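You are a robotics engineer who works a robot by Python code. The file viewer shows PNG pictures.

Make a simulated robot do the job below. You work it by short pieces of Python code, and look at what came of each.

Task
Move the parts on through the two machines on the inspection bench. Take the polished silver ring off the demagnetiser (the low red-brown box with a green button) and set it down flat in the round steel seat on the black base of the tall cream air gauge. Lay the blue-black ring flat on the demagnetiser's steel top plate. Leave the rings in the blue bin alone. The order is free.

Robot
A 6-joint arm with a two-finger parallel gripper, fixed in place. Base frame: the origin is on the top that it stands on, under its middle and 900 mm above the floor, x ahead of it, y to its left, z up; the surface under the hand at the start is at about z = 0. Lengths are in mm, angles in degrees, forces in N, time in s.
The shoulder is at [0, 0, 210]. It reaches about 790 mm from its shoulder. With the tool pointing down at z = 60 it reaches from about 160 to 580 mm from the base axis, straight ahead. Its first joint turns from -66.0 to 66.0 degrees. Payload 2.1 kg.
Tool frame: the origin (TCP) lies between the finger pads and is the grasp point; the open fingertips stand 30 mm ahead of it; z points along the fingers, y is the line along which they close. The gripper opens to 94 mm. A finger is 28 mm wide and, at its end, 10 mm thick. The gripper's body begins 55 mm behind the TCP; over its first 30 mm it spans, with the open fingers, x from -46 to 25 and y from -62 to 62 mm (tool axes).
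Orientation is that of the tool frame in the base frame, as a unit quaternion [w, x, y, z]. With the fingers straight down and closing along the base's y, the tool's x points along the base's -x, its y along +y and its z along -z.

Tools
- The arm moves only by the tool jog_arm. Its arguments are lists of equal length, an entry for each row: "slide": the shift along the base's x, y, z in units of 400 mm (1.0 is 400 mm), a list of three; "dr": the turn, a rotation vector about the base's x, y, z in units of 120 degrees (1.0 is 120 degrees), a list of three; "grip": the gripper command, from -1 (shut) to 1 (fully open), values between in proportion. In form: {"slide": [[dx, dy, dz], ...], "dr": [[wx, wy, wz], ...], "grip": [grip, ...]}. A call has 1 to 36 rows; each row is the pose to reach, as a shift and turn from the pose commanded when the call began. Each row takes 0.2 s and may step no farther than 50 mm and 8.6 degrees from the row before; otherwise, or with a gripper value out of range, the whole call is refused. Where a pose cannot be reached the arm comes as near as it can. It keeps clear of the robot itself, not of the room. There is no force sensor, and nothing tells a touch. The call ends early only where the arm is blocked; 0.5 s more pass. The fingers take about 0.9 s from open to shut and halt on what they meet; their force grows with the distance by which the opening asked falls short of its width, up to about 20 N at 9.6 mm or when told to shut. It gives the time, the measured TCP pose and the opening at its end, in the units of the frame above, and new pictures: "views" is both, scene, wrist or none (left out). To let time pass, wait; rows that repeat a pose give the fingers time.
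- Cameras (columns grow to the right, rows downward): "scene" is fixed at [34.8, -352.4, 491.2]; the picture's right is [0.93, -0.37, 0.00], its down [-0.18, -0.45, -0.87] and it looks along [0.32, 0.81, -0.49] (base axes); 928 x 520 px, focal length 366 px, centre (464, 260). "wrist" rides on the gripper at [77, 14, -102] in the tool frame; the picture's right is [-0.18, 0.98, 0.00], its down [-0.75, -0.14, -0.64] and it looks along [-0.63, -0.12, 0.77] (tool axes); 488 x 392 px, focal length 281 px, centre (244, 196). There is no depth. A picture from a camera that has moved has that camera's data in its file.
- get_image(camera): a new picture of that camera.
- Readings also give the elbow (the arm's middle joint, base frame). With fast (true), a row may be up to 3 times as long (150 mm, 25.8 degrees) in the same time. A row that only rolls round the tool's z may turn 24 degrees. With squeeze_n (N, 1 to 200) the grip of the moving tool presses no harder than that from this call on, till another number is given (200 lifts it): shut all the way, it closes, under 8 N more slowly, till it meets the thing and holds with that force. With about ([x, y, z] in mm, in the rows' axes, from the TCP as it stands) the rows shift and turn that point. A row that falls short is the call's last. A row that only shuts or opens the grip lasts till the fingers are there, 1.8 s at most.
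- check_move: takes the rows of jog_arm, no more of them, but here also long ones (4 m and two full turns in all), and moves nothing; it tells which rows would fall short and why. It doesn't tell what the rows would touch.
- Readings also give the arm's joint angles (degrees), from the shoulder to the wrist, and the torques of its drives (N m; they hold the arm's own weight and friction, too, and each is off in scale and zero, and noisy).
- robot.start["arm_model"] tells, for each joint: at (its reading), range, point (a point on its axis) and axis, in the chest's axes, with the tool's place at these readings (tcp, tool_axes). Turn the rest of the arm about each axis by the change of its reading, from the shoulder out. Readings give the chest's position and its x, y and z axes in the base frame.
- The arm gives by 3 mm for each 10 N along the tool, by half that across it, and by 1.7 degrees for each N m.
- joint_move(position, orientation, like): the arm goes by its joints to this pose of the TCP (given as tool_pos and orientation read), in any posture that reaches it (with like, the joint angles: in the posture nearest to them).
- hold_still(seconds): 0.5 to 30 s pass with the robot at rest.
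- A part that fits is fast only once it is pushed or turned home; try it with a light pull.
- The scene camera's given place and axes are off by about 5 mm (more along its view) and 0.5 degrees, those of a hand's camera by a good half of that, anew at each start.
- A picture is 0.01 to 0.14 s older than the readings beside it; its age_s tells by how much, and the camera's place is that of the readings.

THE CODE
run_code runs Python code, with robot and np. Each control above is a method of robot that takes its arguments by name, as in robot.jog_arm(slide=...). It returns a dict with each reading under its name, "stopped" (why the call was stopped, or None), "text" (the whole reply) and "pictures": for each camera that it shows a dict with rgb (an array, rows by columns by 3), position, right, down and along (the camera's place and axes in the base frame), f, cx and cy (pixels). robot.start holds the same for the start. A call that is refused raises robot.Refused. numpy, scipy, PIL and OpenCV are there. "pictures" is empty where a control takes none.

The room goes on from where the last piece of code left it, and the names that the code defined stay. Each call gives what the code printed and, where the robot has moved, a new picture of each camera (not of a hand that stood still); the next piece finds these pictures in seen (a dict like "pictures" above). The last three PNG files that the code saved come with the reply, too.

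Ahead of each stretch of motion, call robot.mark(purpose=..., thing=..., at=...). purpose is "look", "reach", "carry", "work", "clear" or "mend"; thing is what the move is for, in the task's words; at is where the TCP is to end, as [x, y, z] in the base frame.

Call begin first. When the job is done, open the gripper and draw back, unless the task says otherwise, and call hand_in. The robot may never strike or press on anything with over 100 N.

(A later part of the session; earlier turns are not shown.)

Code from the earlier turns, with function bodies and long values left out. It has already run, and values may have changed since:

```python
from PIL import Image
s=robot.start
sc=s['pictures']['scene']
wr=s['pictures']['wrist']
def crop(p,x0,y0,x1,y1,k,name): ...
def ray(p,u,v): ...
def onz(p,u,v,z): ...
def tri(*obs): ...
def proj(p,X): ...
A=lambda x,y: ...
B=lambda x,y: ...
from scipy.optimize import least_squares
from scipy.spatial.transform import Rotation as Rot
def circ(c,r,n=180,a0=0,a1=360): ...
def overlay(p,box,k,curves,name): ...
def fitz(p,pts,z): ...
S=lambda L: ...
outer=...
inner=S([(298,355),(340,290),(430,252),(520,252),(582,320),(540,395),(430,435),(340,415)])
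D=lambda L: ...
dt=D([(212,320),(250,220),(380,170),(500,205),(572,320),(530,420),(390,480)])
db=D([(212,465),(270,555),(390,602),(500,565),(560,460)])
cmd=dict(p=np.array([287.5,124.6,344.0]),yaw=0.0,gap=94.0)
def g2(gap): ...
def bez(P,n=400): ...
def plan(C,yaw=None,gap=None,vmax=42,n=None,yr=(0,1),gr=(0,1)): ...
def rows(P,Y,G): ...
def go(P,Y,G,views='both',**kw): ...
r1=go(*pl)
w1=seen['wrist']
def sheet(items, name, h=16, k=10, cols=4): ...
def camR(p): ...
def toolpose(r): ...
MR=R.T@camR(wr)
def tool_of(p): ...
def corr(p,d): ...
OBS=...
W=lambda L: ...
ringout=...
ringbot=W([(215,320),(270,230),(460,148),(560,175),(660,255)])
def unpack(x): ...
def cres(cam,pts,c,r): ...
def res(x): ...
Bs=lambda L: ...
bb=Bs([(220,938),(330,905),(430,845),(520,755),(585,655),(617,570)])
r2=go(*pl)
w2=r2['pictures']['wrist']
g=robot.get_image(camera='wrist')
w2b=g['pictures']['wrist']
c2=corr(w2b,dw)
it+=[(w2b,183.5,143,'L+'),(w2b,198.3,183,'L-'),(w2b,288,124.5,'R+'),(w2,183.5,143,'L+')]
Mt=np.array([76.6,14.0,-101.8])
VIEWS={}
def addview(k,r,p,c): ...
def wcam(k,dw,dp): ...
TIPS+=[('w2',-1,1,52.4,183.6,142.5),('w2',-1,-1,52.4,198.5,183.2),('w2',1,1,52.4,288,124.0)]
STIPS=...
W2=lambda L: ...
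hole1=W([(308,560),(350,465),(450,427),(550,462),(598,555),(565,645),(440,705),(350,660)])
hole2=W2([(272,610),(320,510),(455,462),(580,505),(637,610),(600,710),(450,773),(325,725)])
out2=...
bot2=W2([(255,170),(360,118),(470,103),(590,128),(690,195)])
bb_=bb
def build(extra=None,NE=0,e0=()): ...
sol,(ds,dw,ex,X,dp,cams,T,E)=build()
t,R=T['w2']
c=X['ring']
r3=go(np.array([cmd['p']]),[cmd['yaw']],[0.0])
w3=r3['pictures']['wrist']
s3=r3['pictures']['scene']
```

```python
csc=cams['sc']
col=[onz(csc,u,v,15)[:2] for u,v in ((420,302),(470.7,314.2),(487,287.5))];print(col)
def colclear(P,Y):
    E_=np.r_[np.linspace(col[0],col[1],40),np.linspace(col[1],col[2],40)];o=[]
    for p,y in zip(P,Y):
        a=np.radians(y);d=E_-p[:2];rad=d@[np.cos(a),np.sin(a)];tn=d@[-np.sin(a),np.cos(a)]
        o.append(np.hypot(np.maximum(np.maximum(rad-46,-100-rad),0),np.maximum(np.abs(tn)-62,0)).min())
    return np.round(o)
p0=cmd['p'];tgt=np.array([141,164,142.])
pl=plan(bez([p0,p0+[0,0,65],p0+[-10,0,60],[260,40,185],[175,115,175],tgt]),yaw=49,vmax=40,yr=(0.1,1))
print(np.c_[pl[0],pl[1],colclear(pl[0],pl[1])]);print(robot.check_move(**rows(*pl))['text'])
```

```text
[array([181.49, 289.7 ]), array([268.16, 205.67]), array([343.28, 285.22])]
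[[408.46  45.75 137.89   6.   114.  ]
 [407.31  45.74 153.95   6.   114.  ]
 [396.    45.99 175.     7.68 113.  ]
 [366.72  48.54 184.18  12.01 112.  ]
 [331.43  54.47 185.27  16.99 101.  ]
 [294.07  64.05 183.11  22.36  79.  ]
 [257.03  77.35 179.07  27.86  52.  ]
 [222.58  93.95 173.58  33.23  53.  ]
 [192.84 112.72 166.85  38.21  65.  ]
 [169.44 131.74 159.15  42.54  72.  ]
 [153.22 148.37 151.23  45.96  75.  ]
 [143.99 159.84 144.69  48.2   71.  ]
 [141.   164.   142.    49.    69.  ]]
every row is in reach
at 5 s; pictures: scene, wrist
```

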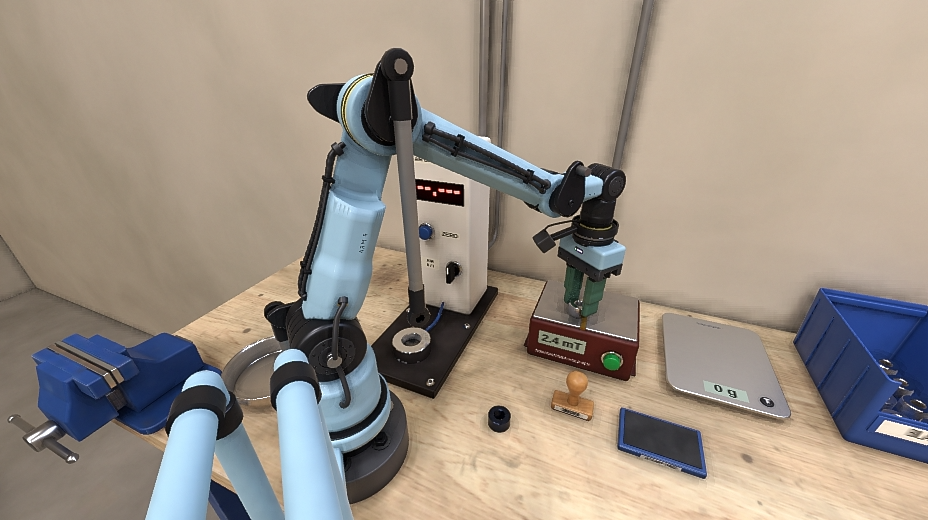

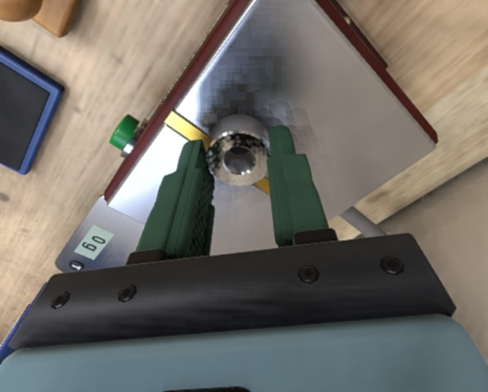

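```python
robot.mark(purpose='carry',thing='polished silver ring',at=[127,148,72])
r4=go(*pl)
w4=r4['pictures']['wrist'];s4=r4['pictures']['scene']
crop(w4,165,0,325,200,5,'a.png');crop(s4,370,270,470,375,9,'b.png')
```

```text
t: 8.1
tool_pos: [140.9, 163.7, 141.6]
orientation: [0.0, -0.414, 0.91, -0.002]
finger_gap: 0.0
joint angles: [-49.5, -27.4, 0.0, 112.3, 0.0, 90.2, 0.5]
joint torques: [0.27, -2.36, 0.39, -6.58, 0.12, -0.11, -0.01]
elbow: [-73.8, -87.7, 432.1]
joints allow a turn about the tool's z of: [170.0, -170.0]
chest position: [-0.1, 0.3, 210.9]
chest axes: [[1.0, 0.0, 0.0], [0.0, 1.0, 0.0], [0.0, 0.0, 1.0]]
at 8 s; pictures: scene, wrist, a.png, b.png
```

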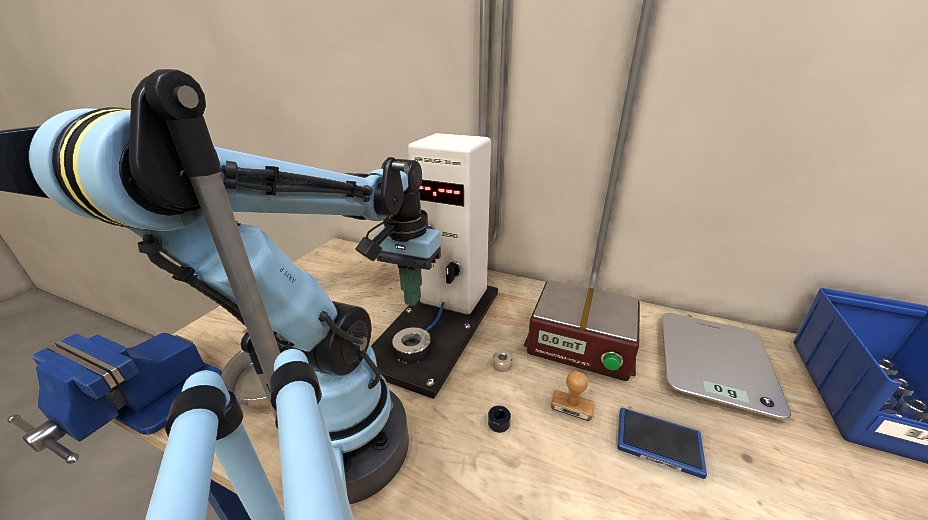

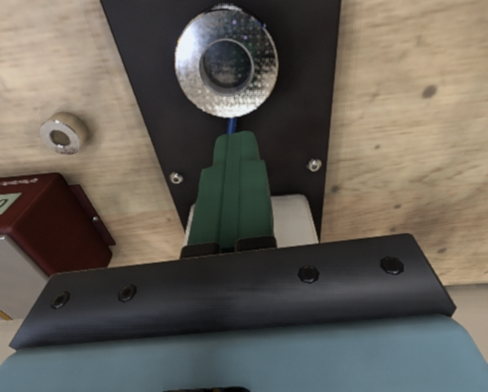

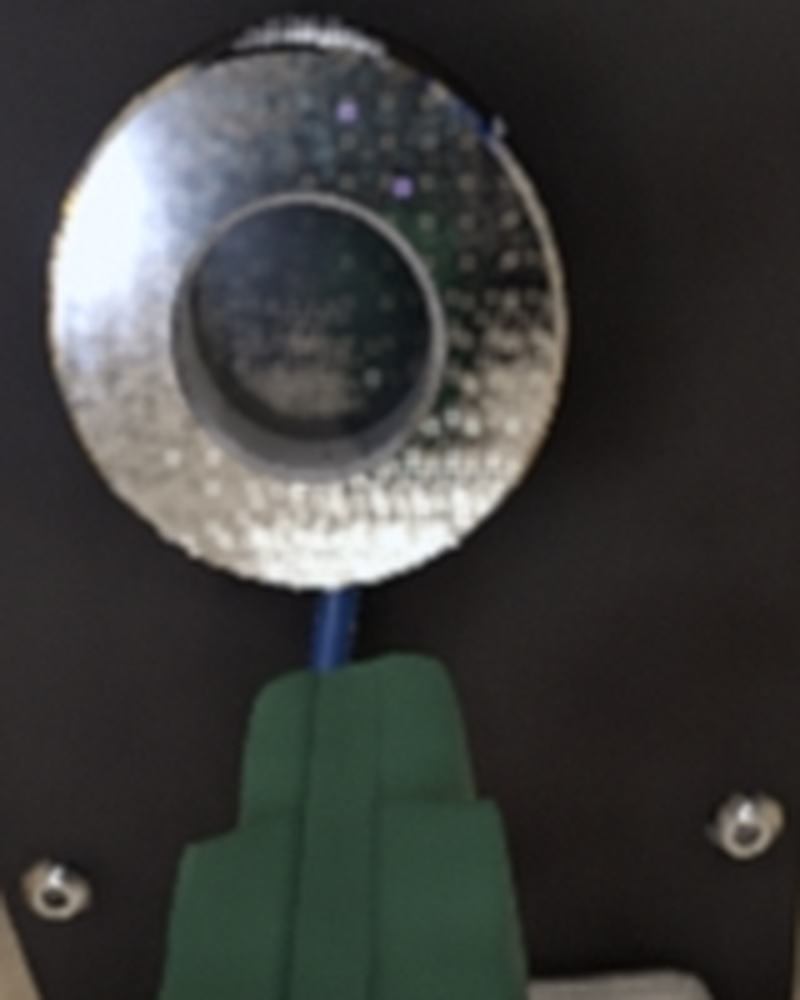

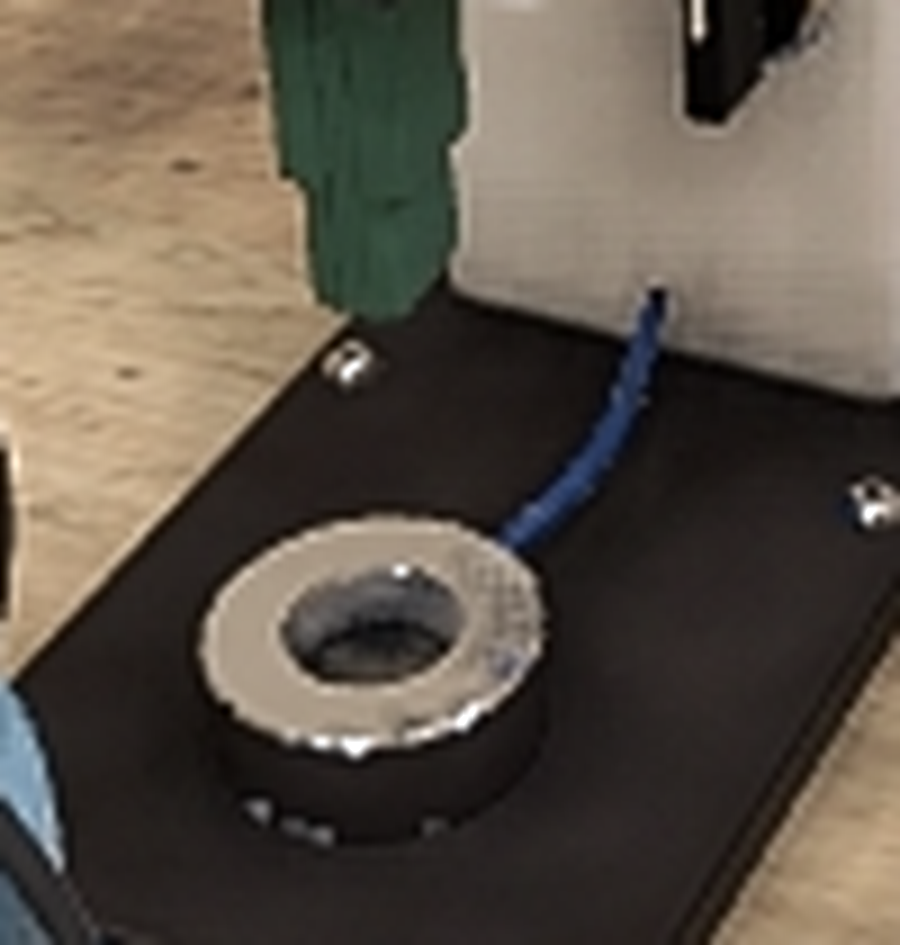

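```python
addview('w4',r4,w4,cmd['p'])
crop(w4,168,0,288,125,8,'a.png');crop(w4,30,100,100,170,13,'b.png');crop(s4,482,342,522,382,22,'c.png')
print(onz(csc,502.7,358.5,20))
```

```text
w4 [140.76 163.37 141.67] [140.14 161.78 141.09] [140.9, 163.7, 141.6] [141. 164. 142.]
[268.26  59.48  20.  ]
at 8 s; pictures: a.png, b.png, c.png
```

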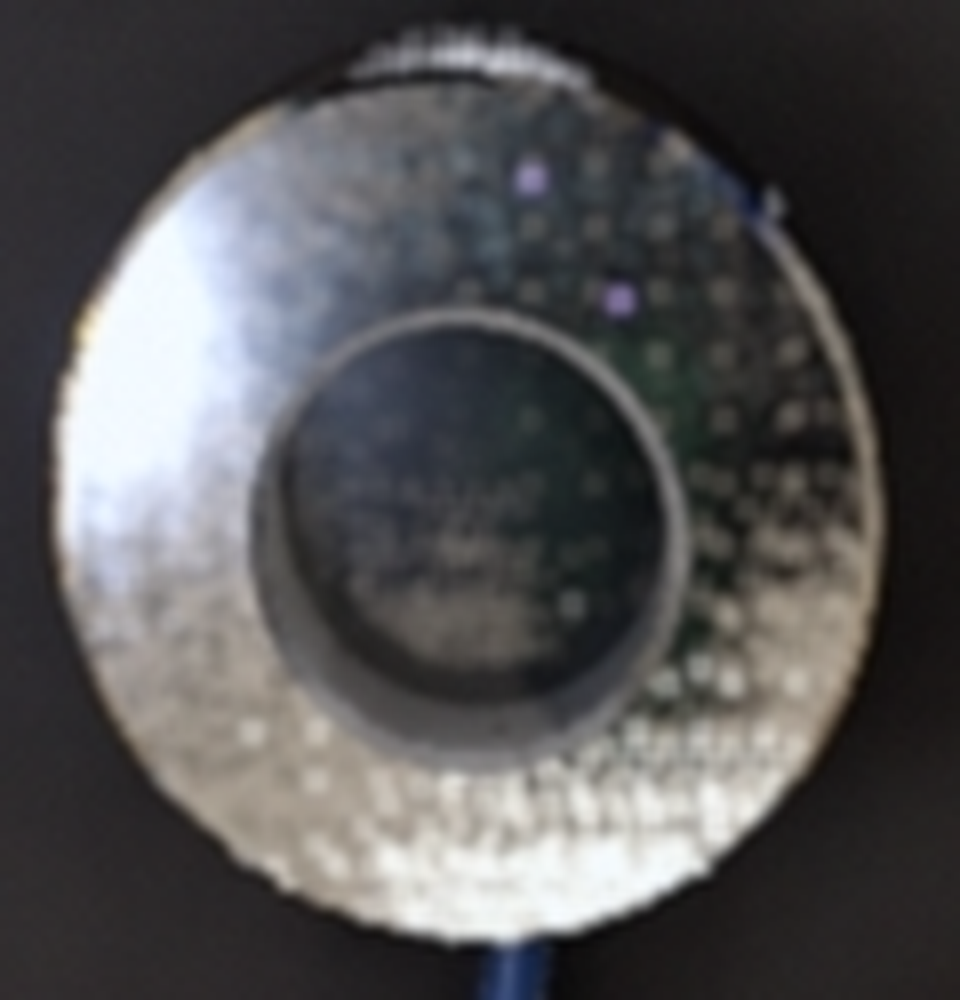

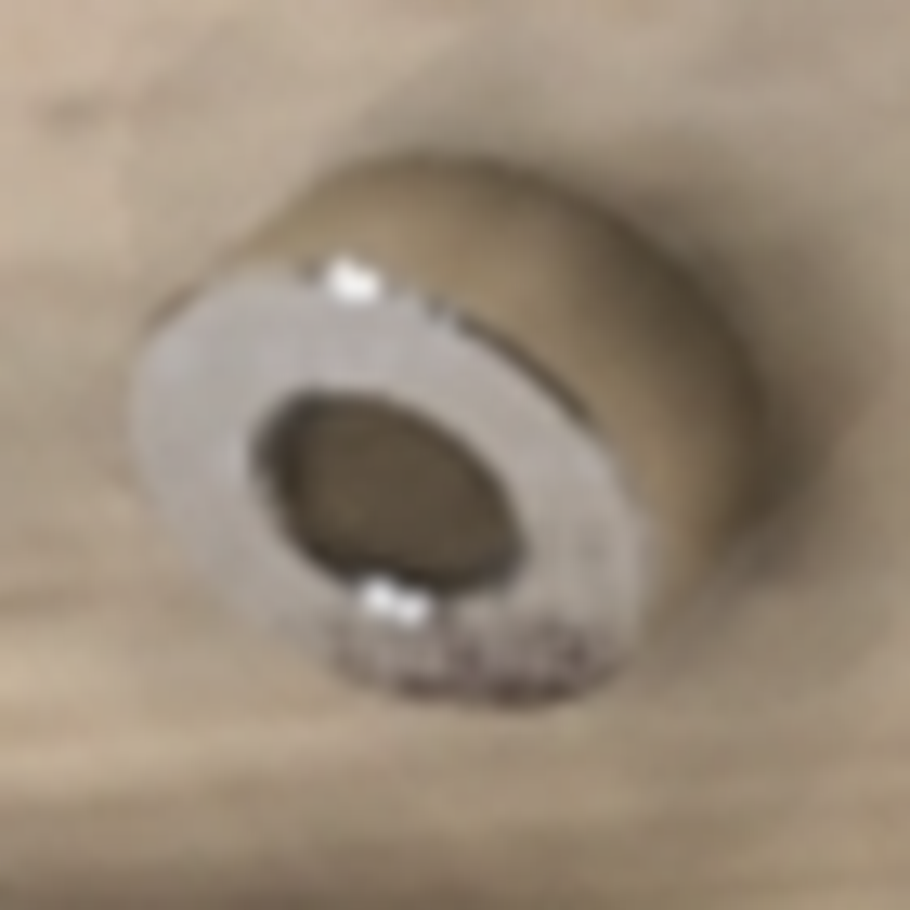

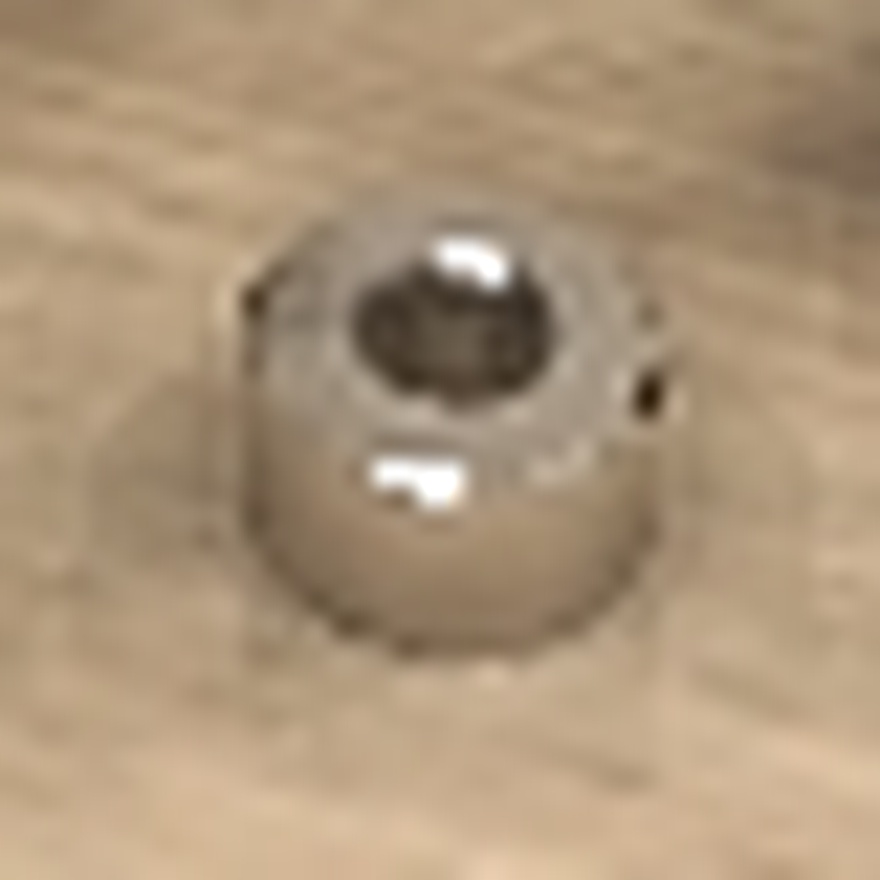

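```python
W4=lambda L:[(168+x/8,y/8) for x,y in L]
so4=W4([(53,490),(75,350),(150,205),(250,118),(780,228),(855,365),(885,520),(858,680),(790,790),(690,880),(580,928),(470,943),(340,912),(230,852),(130,745),(75,615)])
si4=W4([(248,530),(270,425),(340,348),(460,305),(570,330),(655,415),(690,540),(660,665),(580,742),(470,770),(360,740),(280,655)])
sb4=W4([(280,490),(310,390),(375,340),(460,326),(560,348),(635,425),(667,530)])
sf4=W4([(292,570),(330,640),(400,688),(480,703),(570,682),(630,630)])
OBS['ring2']=[('w4',30+388/13,100+495/13),('sc',482+455/22,342+328/22)]
OBS['scrL']=[('w4',165+748/5,825/5),('sc',370+350/9,270+362/9)]
OBS['scrR']=[('w4',165+56/5,890/5),('sc',370+873/9,270+500/9)]
r2o=[(30+x/13,100+y/13) for x,y in [(128,410),(160,320),(260,262),(470,318),(590,415),(652,560),(620,675),(520,710),(400,695),(190,560)]]
r2b=[(30+x/13,100+y/13) for x,y in [(330,185),(440,152),(570,185),(690,275),(760,390)]]
r2sb=[(482+x/22,342+y/22) for x,y in [(250,520),(330,622),(460,660),(580,630),(655,540)]]
def extra(cams,T,E,ex,X):
    c=E[:3];ro,ri,rb,dep=E[3:7];o=[]
    o.append(cres(cams['w4'],so4,c-[0,0,1],ro)/.3);o.append(cres(cams['w4'],si4,c,ri)/.3)
    o.append(cres(cams['w4'],sb4,c-[0,0,1],rb)/.3);o.append(cres(cams['w4'],sf4,c-[0,0,dep],rb)/.3)
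    o.append(cres(cams['sc'],outer,c-[0,0,.5],ro)/.8);o.append(cres(cams['sc'],inner,c,ri)/1.2)
    q=X['ring2']
    o.append(cres(cams['w4'],r2o,q-[0,0,.8],ex[3])/.6);o.append(cres(cams['w4'],r2b,q-[0,0,ex[4]-.8],ex[3])/.6);o.append(cres(cams['sc'],r2sb,q-[0,0,ex[4]-.8],ex[3])/.8)
    o.append([(q[2]-ex[4])/1.0])
    return o
sol,(ds,dw,ex,X,dp,cams,T,E)=build(extra,7,[127,147.5,40,35,18.5,17.5,12])
print('ds',ds,'dw',dw,'ex',ex,'rms',np.sqrt(np.mean(sol.fun**2)));print(dp)
for n in X: print(n,X[n])
sd=np.sqrt(np.diag(np.linalg.inv(sol.jac.T@sol.jac)))
print('seat',E,sd[-7:])
t,R=T['w2'];print('ring in tool at grasp',R.T@(X['ring']-t))
t,R=T['w4'];print('tool',t,'seat in tool',R.T@(E[:3]-t))
c=E[:3]
cur=[circ(c-[0,0,1],E[3]),circ(c,E[4]),circ(c-[0,0,1],E[5]),circ(c-[0,0,E[6]],E[5])]
overlay(cams['w4'],(168,0,288,125),8,cur,'a.png');overlay(cams['sc'],(380,315,445,375),14,cur,'b.png')
```

```text
ds [ -1.76   8.93 -10.32   0.    -0.01   0.43] dw [ 3.01 -3.42  0.05  0.04 -0.13 -0.11] ex [13.4  29.92  0.7  16.89 20.05  8.51 79.16] rms 0.6597173062077307
[[-0.32  0.08 -0.09 -0.02  0.01  0.02]
 [-0.17 -0.27 -0.41  0.02  0.02  0.  ]
 [ 0.39 -0.16  0.11 -0.09 -0.03  0.03]
 [-0.21  0.24  0.5   0.02  0.03 -0.02]]
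ring [408.7   44.28 109.08]
strF [390.49   8.77  88.46]
BL [421.52 158.37  89.1 ]
FR [449.58 -48.87  89.18]
BR [541.07  41.56  87.79]
pad1 [ 396.01 -103.74   11.86]
pad2 [ 354.19 -144.98   12.2 ]
pad3 [ 463.88 -171.44   12.18]
screw [367.6  121.66   7.27]
FL [331.13  69.35  88.86]
ring2 [271.06  62.19  19.8 ]
scrL [149.08 255.74  23.46]
scrR [242.68 163.25  22.67]
seat [126.29 140.06  45.56  34.15  18.21  16.72  12.38] [0.72 0.83 1.21 0.23 0.16 0.22 1.03]
ring in tool at grasp [ 1.21 -1.42 23.16]
tool [140.55 163.61 142.17] seat in tool [26.71 -4.76 96.73]
at 8 s; pictures: a.png, b.png
```

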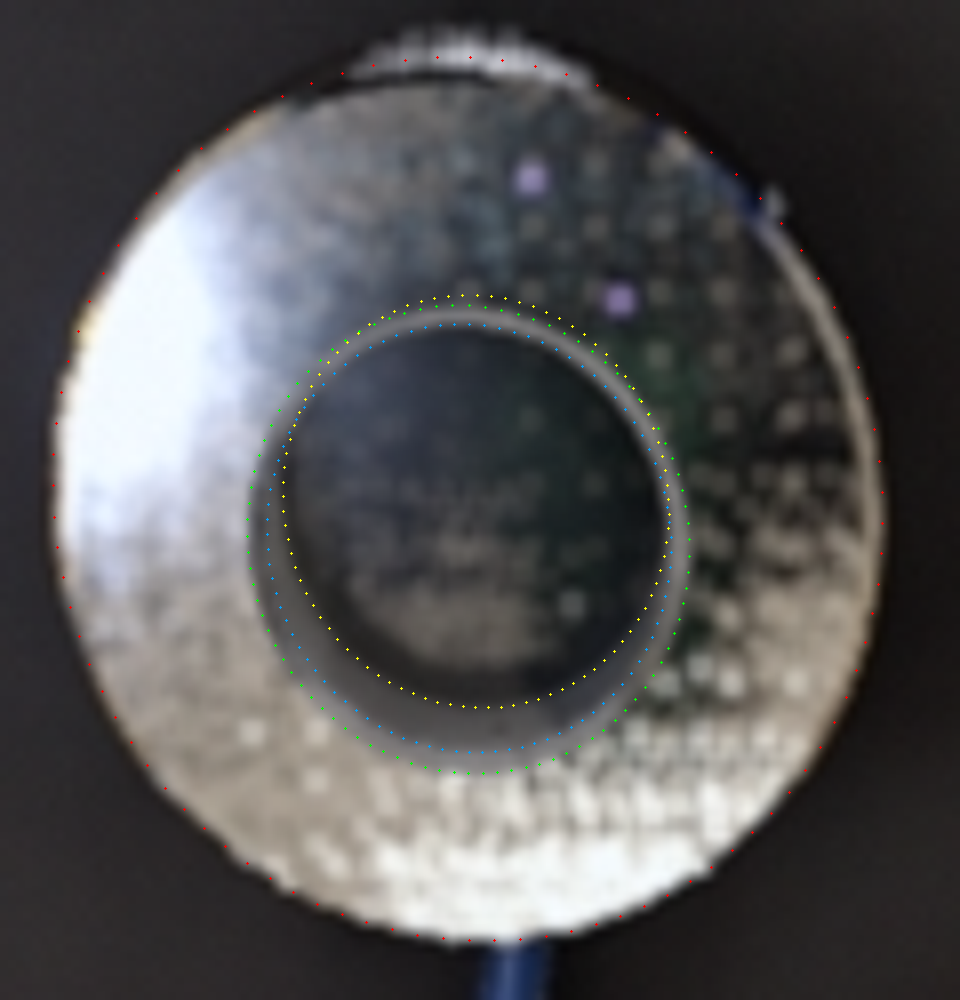

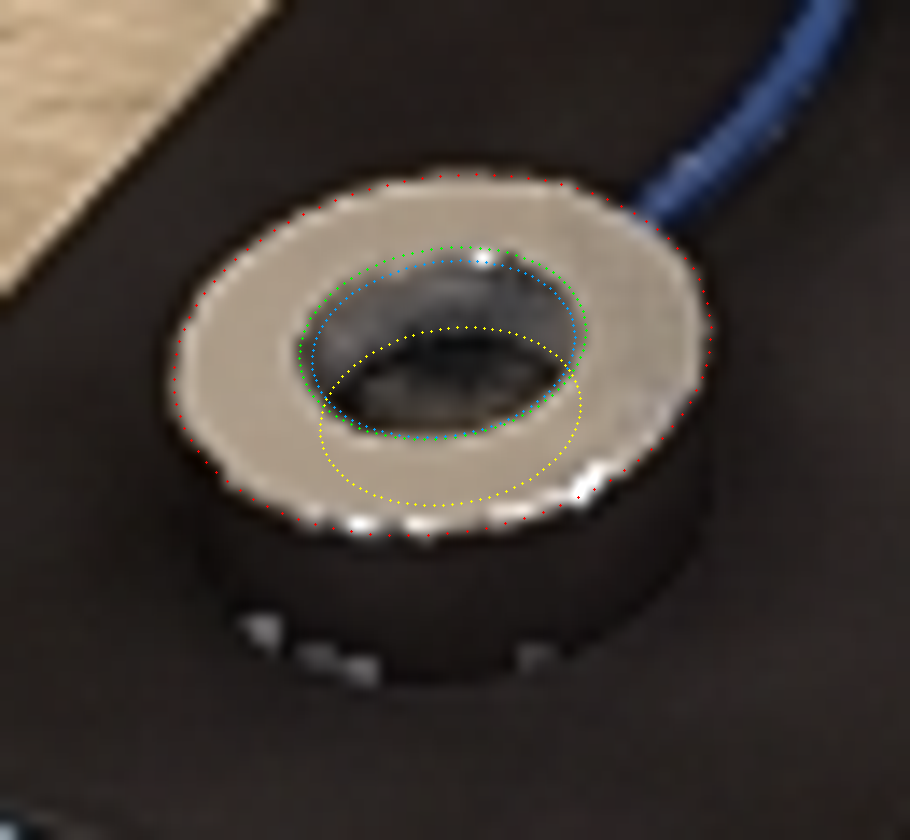

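```python
SEAT=E.copy();csc=cams['sc']
p0=cmd['p'];tgt=np.array([270.6,62.2,37.8])
P,Y,G=plan(bez([p0,[190,110,150],[262,62,150],[270.6,62.2,105],tgt]),yaw=8,vmax=38,yr=(0,0.7));G[:]=54
print(np.c_[P,Y,colclear(P,Y)]);ck=robot.check_move(**rows(P,Y,G))['text'];print(ck)
if 'every row' in ck:
    robot.mark(purpose='mend',thing='polished silver ring',at=tgt.tolist())
    r5=go(P,Y,G)
    w5=r5['pictures']['wrist'];s5=r5['pictures']['scene']
    crop(w5,170,90,330,220,7,'a.png');crop(s5,470,310,540,385,13,'b.png')
```

```text
[[144.73 159.96 142.58  47.64  71.  ]
 [155.26 149.14 143.95  43.9   71.  ]
 [171.68 133.59 145.22  38.31  65.  ]
 [192.86 115.29 144.99  31.4   57.  ]
 [217.16  96.16 141.    23.7   48.  ]
 [241.61  78.77 129.49  15.73  55.  ]
 [259.84  67.34 107.35   8.03  74.  ]
 [267.87  63.16  80.99   8.    79.  ]
 [270.16  62.29  58.48   8.    80.  ]
 [270.58  62.2   43.33   8.    80.  ]
 [270.6   62.2   37.8    8.    80.  ]]
every row is in reach
t: 10.7
tool_pos: [268.5, 60.9, 38.0]
orientation: [0.0, -0.069, 0.998, 0.001]
finger_gap: 53.7
joint angles: [-12.7, 13.1, 0.0, 151.5, 0.0, 89.9, 4.8]
joint torques: [-0.62, -5.7, 0.33, -4.26, 0.03, -0.03, 0.08]
elbow: [53.3, 11.9, 452.9]
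joints allow a turn about the tool's z of: [160.0, -170.0]
chest position: [-0.1, 0.3, 210.9]
chest axes: [[1.0, 0.0, 0.0], [0.0, 1.0, 0.0], [0.0, 0.0, 1.0]]
at 11 s; pictures: scene, wrist, a.png, b.png
```

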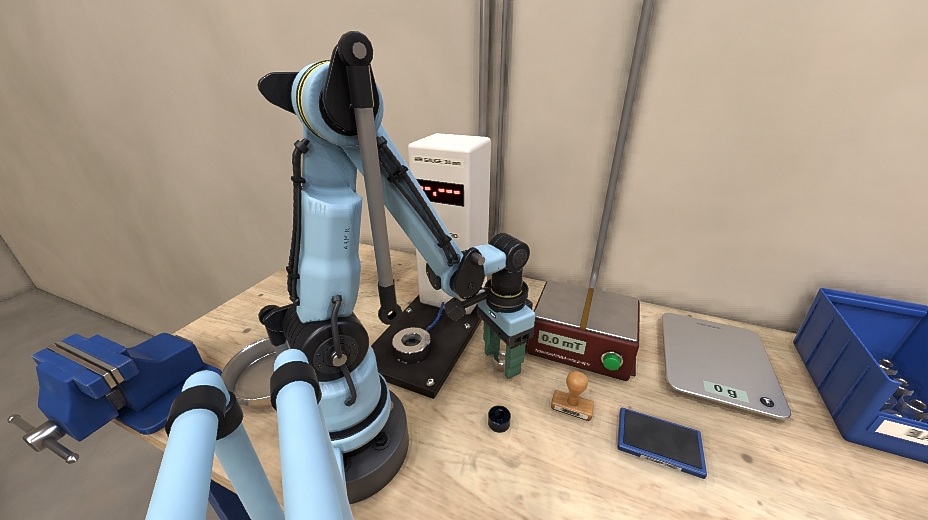

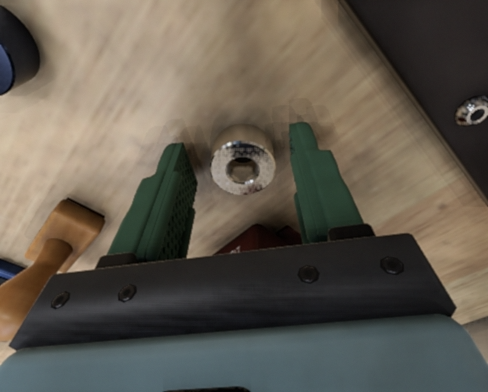

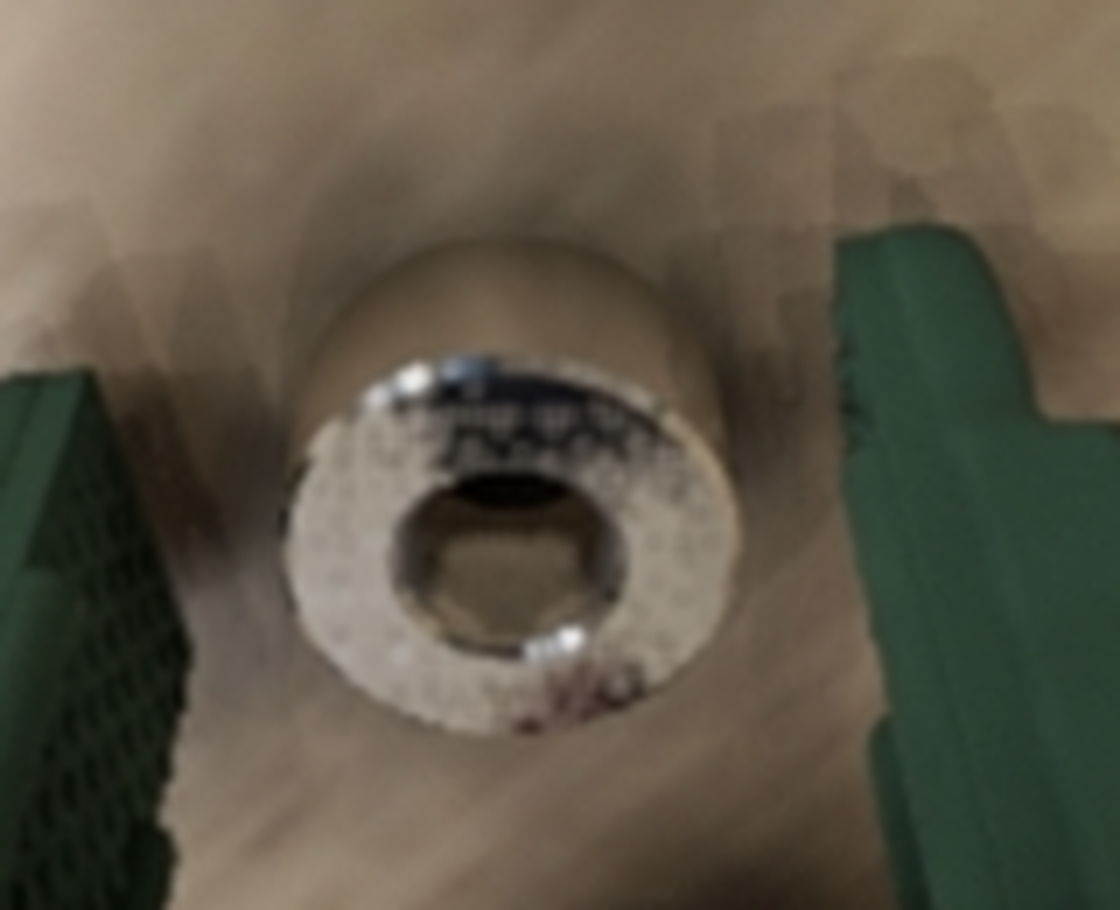

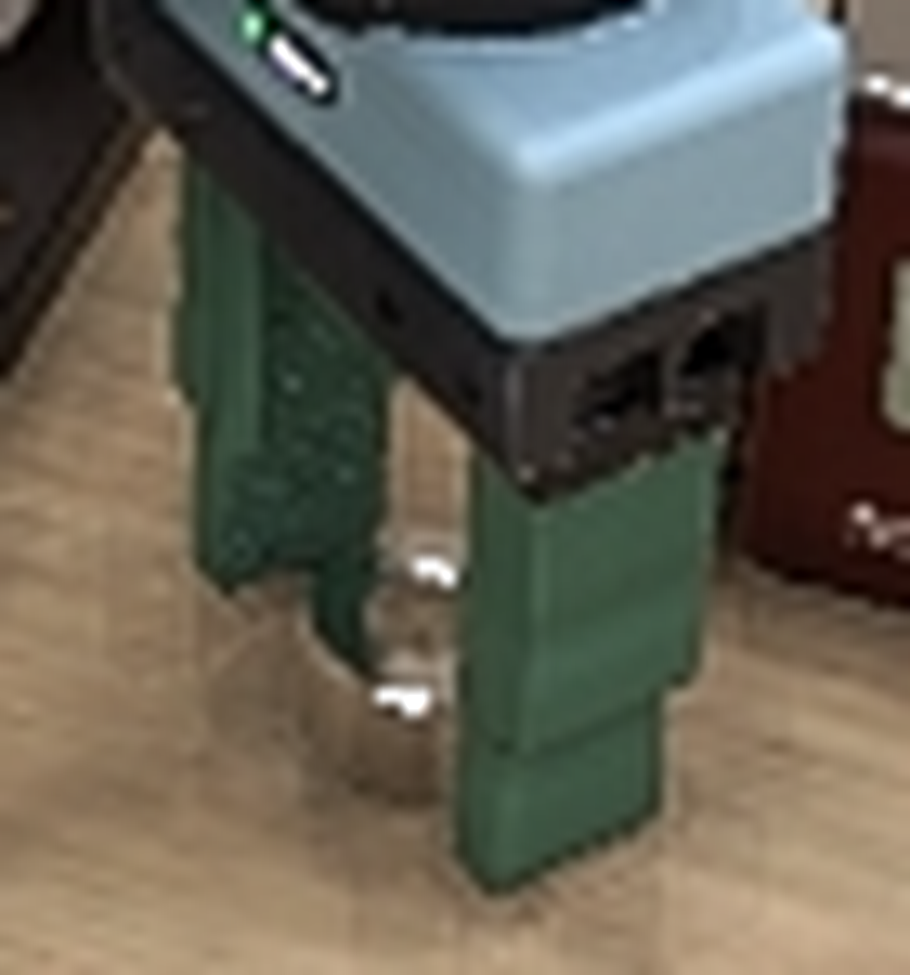

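```python
addview('w5',r5,w5,cmd['p'])
W5=lambda L:[(170+x/7,90+y/7) for x,y in L]
out5=W5([(282,540),(305,455),(370,390),(500,352),(620,378),(710,450),(742,545),(715,630),(640,698),(510,737),(400,715),(315,640)])
hole5=W5([(390,570),(420,503),(510,473),(595,500),(630,567),(595,630),(510,660),(425,630)])
bot5=W5([(325,320),(400,262),(510,235),(620,262),(695,335)])
TIPS+=[('w5',-1,1,53.7,170+92/7,90+370/7),('w5',-1,-1,53.7,170+192/7,90+650/7),('w5',1,1,53.7,170+835/7,90+240/7)]
STIPS+=[('w5',1,1,53.7,0,470+230/13,310+597/13),('w5',-1,1,53.7,9,470+497/13,310+897/13),('w5',-1,-1,53.7,9,470+662/13,310+810/13)]
def extra2(cams,T,E,ex,X):
    o=extra(cams,T,E,ex,X);q=X['ring2']
    o+=[cres(cams['w5'],out5,q-[0,0,.8],ex[3])/.3,cres(cams['w5'],hole5,q,ex[5])/.3,cres(cams['w5'],bot5,q-[0,0,ex[4]-.8],ex[3])/.5]
    return o
sol,(ds,dw,ex,X,dp,cams,T,E)=build(extra2,7,SEAT)
print('ds',ds,'dw',dw,'ex',ex,'rms',np.sqrt(np.mean(sol.fun**2)));print(dp);print('seat',E)
t,R=T['w5'];print('tool',t,'ring',X['ring2'],'in tool',R.T@(X['ring2']-t))
t,R=T['w2'];print('first grasp',R.T@(X['ring']-t))
c=X['ring2']
overlay(cams['w5'],(195,105,290,205),10,[circ(c-[0,0,.8],ex[3]),circ(c,ex[5]),circ(c-[0,0,ex[4]-.8],ex[3]),circ(c-[0,0,ex[4]-.8],ex[5]-.8)],'a.png')
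```

```text
w5 [269.69  61.44  37.68] [269.05  60.47  37.12] [268.5, 60.9, 38.0] [270.6  62.2  37.8]
ds [ -1.89   9.11 -10.18   0.03   0.     0.44] dw [ 2.8  -3.42 -0.11  0.01 -0.07 -0.07] ex [13.4  29.86  0.71 16.87 20.02  8.51 78.97] rms 0.6568030352787585
[[-0.4  -0.02 -0.08 -0.03  0.02  0.01]
 [-0.19 -0.25 -0.43  0.02  0.02  0.  ]
 [ 0.43 -0.07  0.09 -0.09 -0.03  0.03]
 [-0.09  0.63  0.43  0.03  0.02  0.  ]
 [-0.1  -0.29  0.18  0.   -0.    0.01]]
seat [126.43 140.53  45.42  34.19  18.23  16.74  12.39]
tool [269.58  61.15  37.86] ring [271.41  62.71  19.41] in tool [-1.99  1.3  18.45]
first grasp [ 1.32 -1.43 22.91]
at 11 s; pictures: a.png
```

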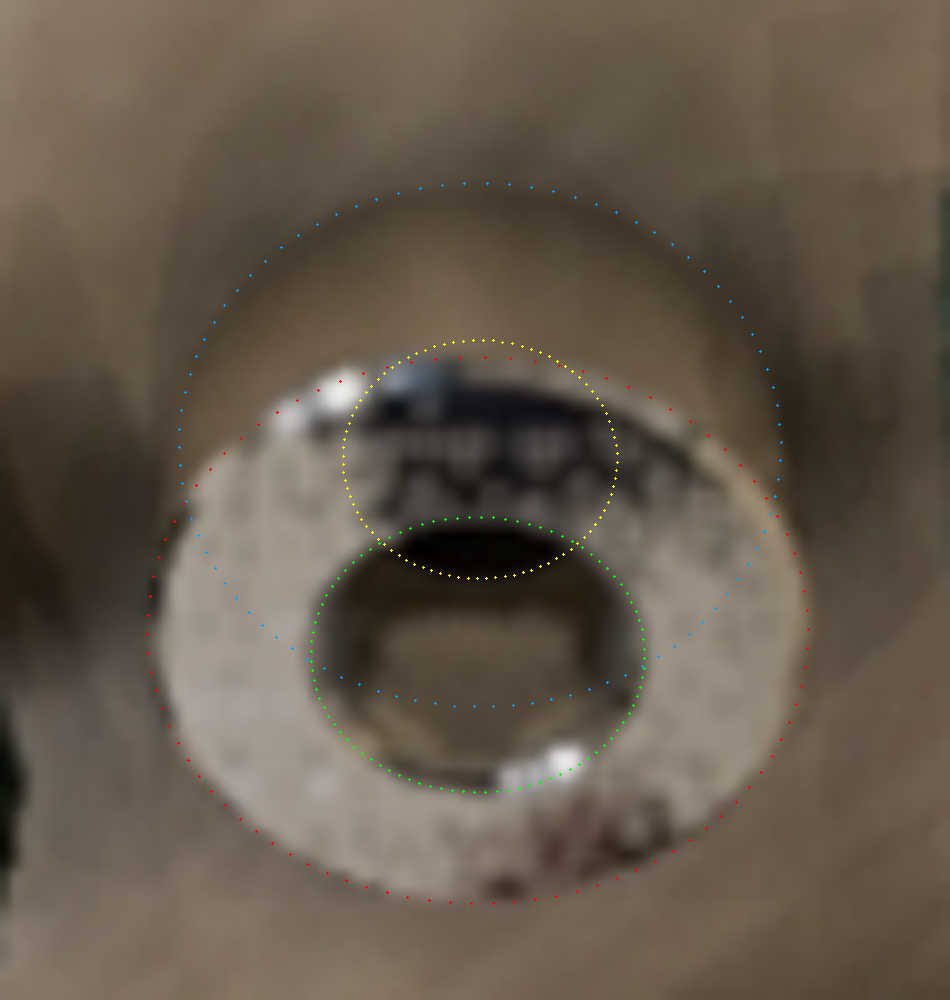

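```python
robot.mark(purpose='mend',thing='polished silver ring',at=(cmd['p']+[0,0,15]).round(1).tolist())
r6=go(np.array([cmd['p']]*2),[cmd['yaw']]*2,[0.0]*2)
w6=r6['pictures']['wrist']
r7=go(*plan(np.array([cmd['p'],cmd['p']+[0,0,15]]),n=3))
w7=r7['pictures']['wrist'];s7=r7['pictures']['scene']
def pair(L,box,k,name):
    ims=[np.array(Image.fromarray(p['rgb']).crop(box).resize(((box[2]-box[0])*k,(box[3]-box[1])*k),Image.BICUBIC)) for p in L]
    Image.fromarray(np.hstack(ims)).save(name)
pair([w6,w7],(195,110,290,205),7,'a.png');crop(s7,470,310,540,385,13,'b.png')
```

```text
t: 12.1
tool_pos: [268.4, 61.0, 38.2]
orientation: [0.0, -0.07, 0.998, 0.001]
finger_gap: 33.5
joint angles: [-12.7, 13.0, 0.0, 151.5, 0.0, 89.9, 4.8]
joint torques: [-0.44, -4.74, 0.29, -3.7, -0.01, -0.05, 0.07]
elbow: [53.3, 11.9, 452.9]
joints allow a turn about the tool's z of: [160.0, -170.0]
chest position: [-0.1, 0.3, 210.9]
chest axes: [[1.0, 0.0, 0.0], [0.0, 1.0, 0.0], [0.0, 0.0, 1.0]]
t: 13.0
tool_pos: [270.8, 62.3, 53.8]
orientation: [0.0, -0.07, 0.998, 0.001]
finger_gap: 33.5
joint angles: [-13.0, 8.9, 0.0, 146.5, 0.0, 89.9, 5.0]
joint torques: [-0.47, -4.97, 0.21, -4.46, 0.03, -0.08, 0.05]
elbow: [39.9, 10.1, 457.2]
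joints allow a turn about the tool's z of: [160.0, -170.0]
chest position: [-0.1, 0.3, 210.9]
chest axes: [[1.0, 0.0, 0.0], [0.0, 1.0, 0.0], [0.0, 0.0, 1.0]]
at 13 s; pictures: scene, wrist, a.png, b.png
```

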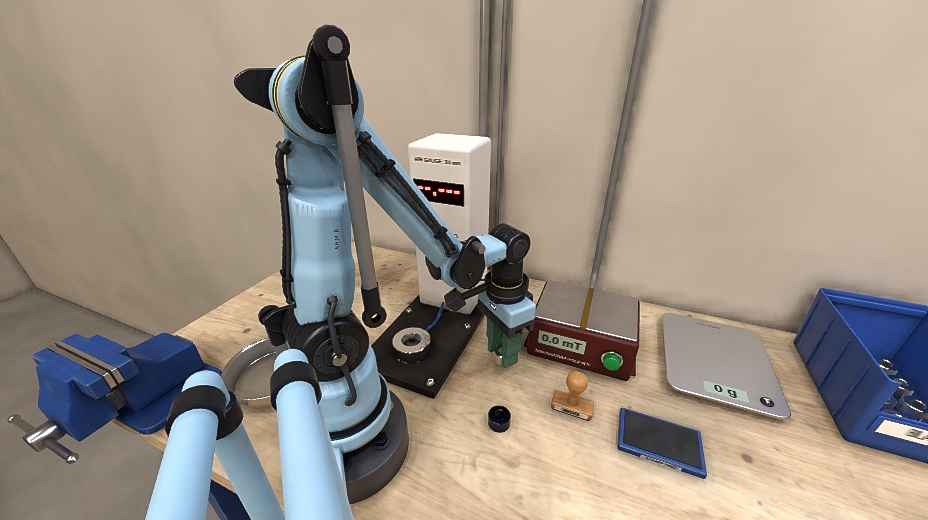

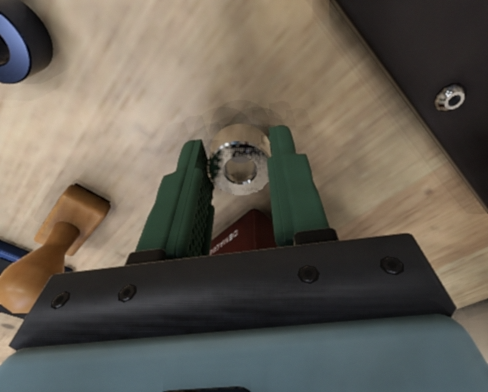

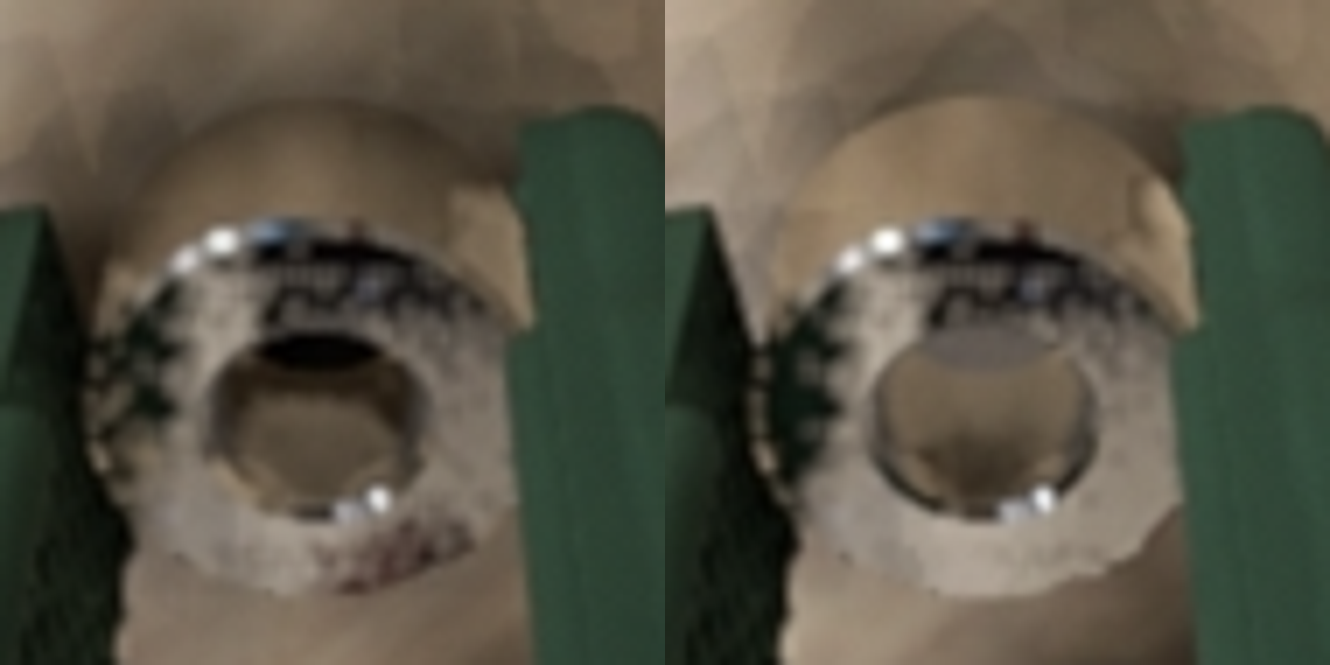

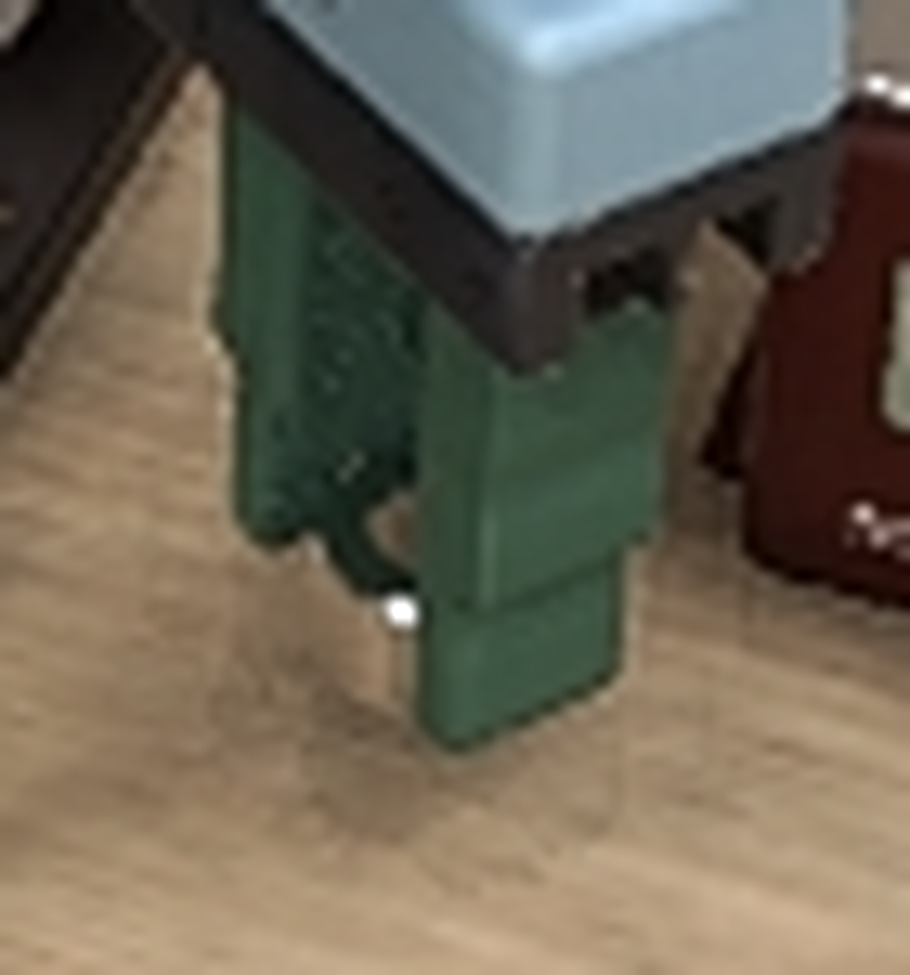

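```python
SEAT=E.copy()
p0=cmd['p'];tgt=np.array([125.6,139.5,90.])
P,Y,G=plan(bez([p0,p0+[-3,0,55],[235,75,118],[140,128,128],[125.6,139.5,125],tgt]),yaw=49,vmax=24,yr=(0.12,0.9))
print(np.c_[P,Y,colclear(P,Y)]);ck=robot.check_move(**rows(P,Y,G))['text'];print(ck)
if 'every row' in ck:
    robot.mark(purpose='carry',thing='polished silver ring',at=[125.6,139.5,76.5])
    r8=go(P,Y,G)
    w8=r8['pictures']['wrist'];s8=r8['pictures']['scene']
    crop(w8,165,60,315,210,7,'a.png');crop(s8,380,295,445,370,13,'b.png');pair([w7,w8],(195,110,290,205),7,'c.png')
```

```text
[[270.39  62.22  55.92   8.    80.  ]
 [269.24  62.5   64.61   8.    80.  ]
 [265.4   63.9   77.4    8.    78.  ]
 [256.18  67.9   91.25  12.11  70.  ]
 [241.28  75.01 102.49  17.02  58.  ]
 [223.05  84.22 110.35  22.38  53.  ]
 [203.36  94.58 115.57  27.97  62.  ]
 [183.47 105.39 118.65  33.57  73.  ]
 [164.38 116.09 119.67  38.93  83.  ]
 [147.11 126.09 118.12  43.84  93.  ]
 [133.33 134.43 112.38  48.05  97.  ]
 [126.75 138.68 101.77  49.    97.  ]
 [125.65 139.46  93.13  49.    97.  ]
 [125.6  139.5   90.    49.    97.  ]]
every row is in reach
t: 16.3
tool_pos: [125.9, 141.0, 91.2]
orientation: [-0.001, -0.414, 0.91, 0.001]
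finger_gap: 33.5
joint angles: [-48.0, -27.4, 0.0, 125.6, 0.2, 90.1, -1.0]
joint torques: [-0.1, -0.95, 0.21, -5.84, 0.05, -0.06, 0.04]
elbow: [-75.2, -85.0, 429.1]
joints allow a turn about the tool's z of: [170.0, -170.0]
chest position: [-0.1, 0.3, 210.9]
chest axes: [[1.0, 0.0, 0.0], [0.0, 1.0, 0.0], [0.0, 0.0, 1.0]]
at 16 s; pictures: scene, wrist, a.png, b.png, c.png
```

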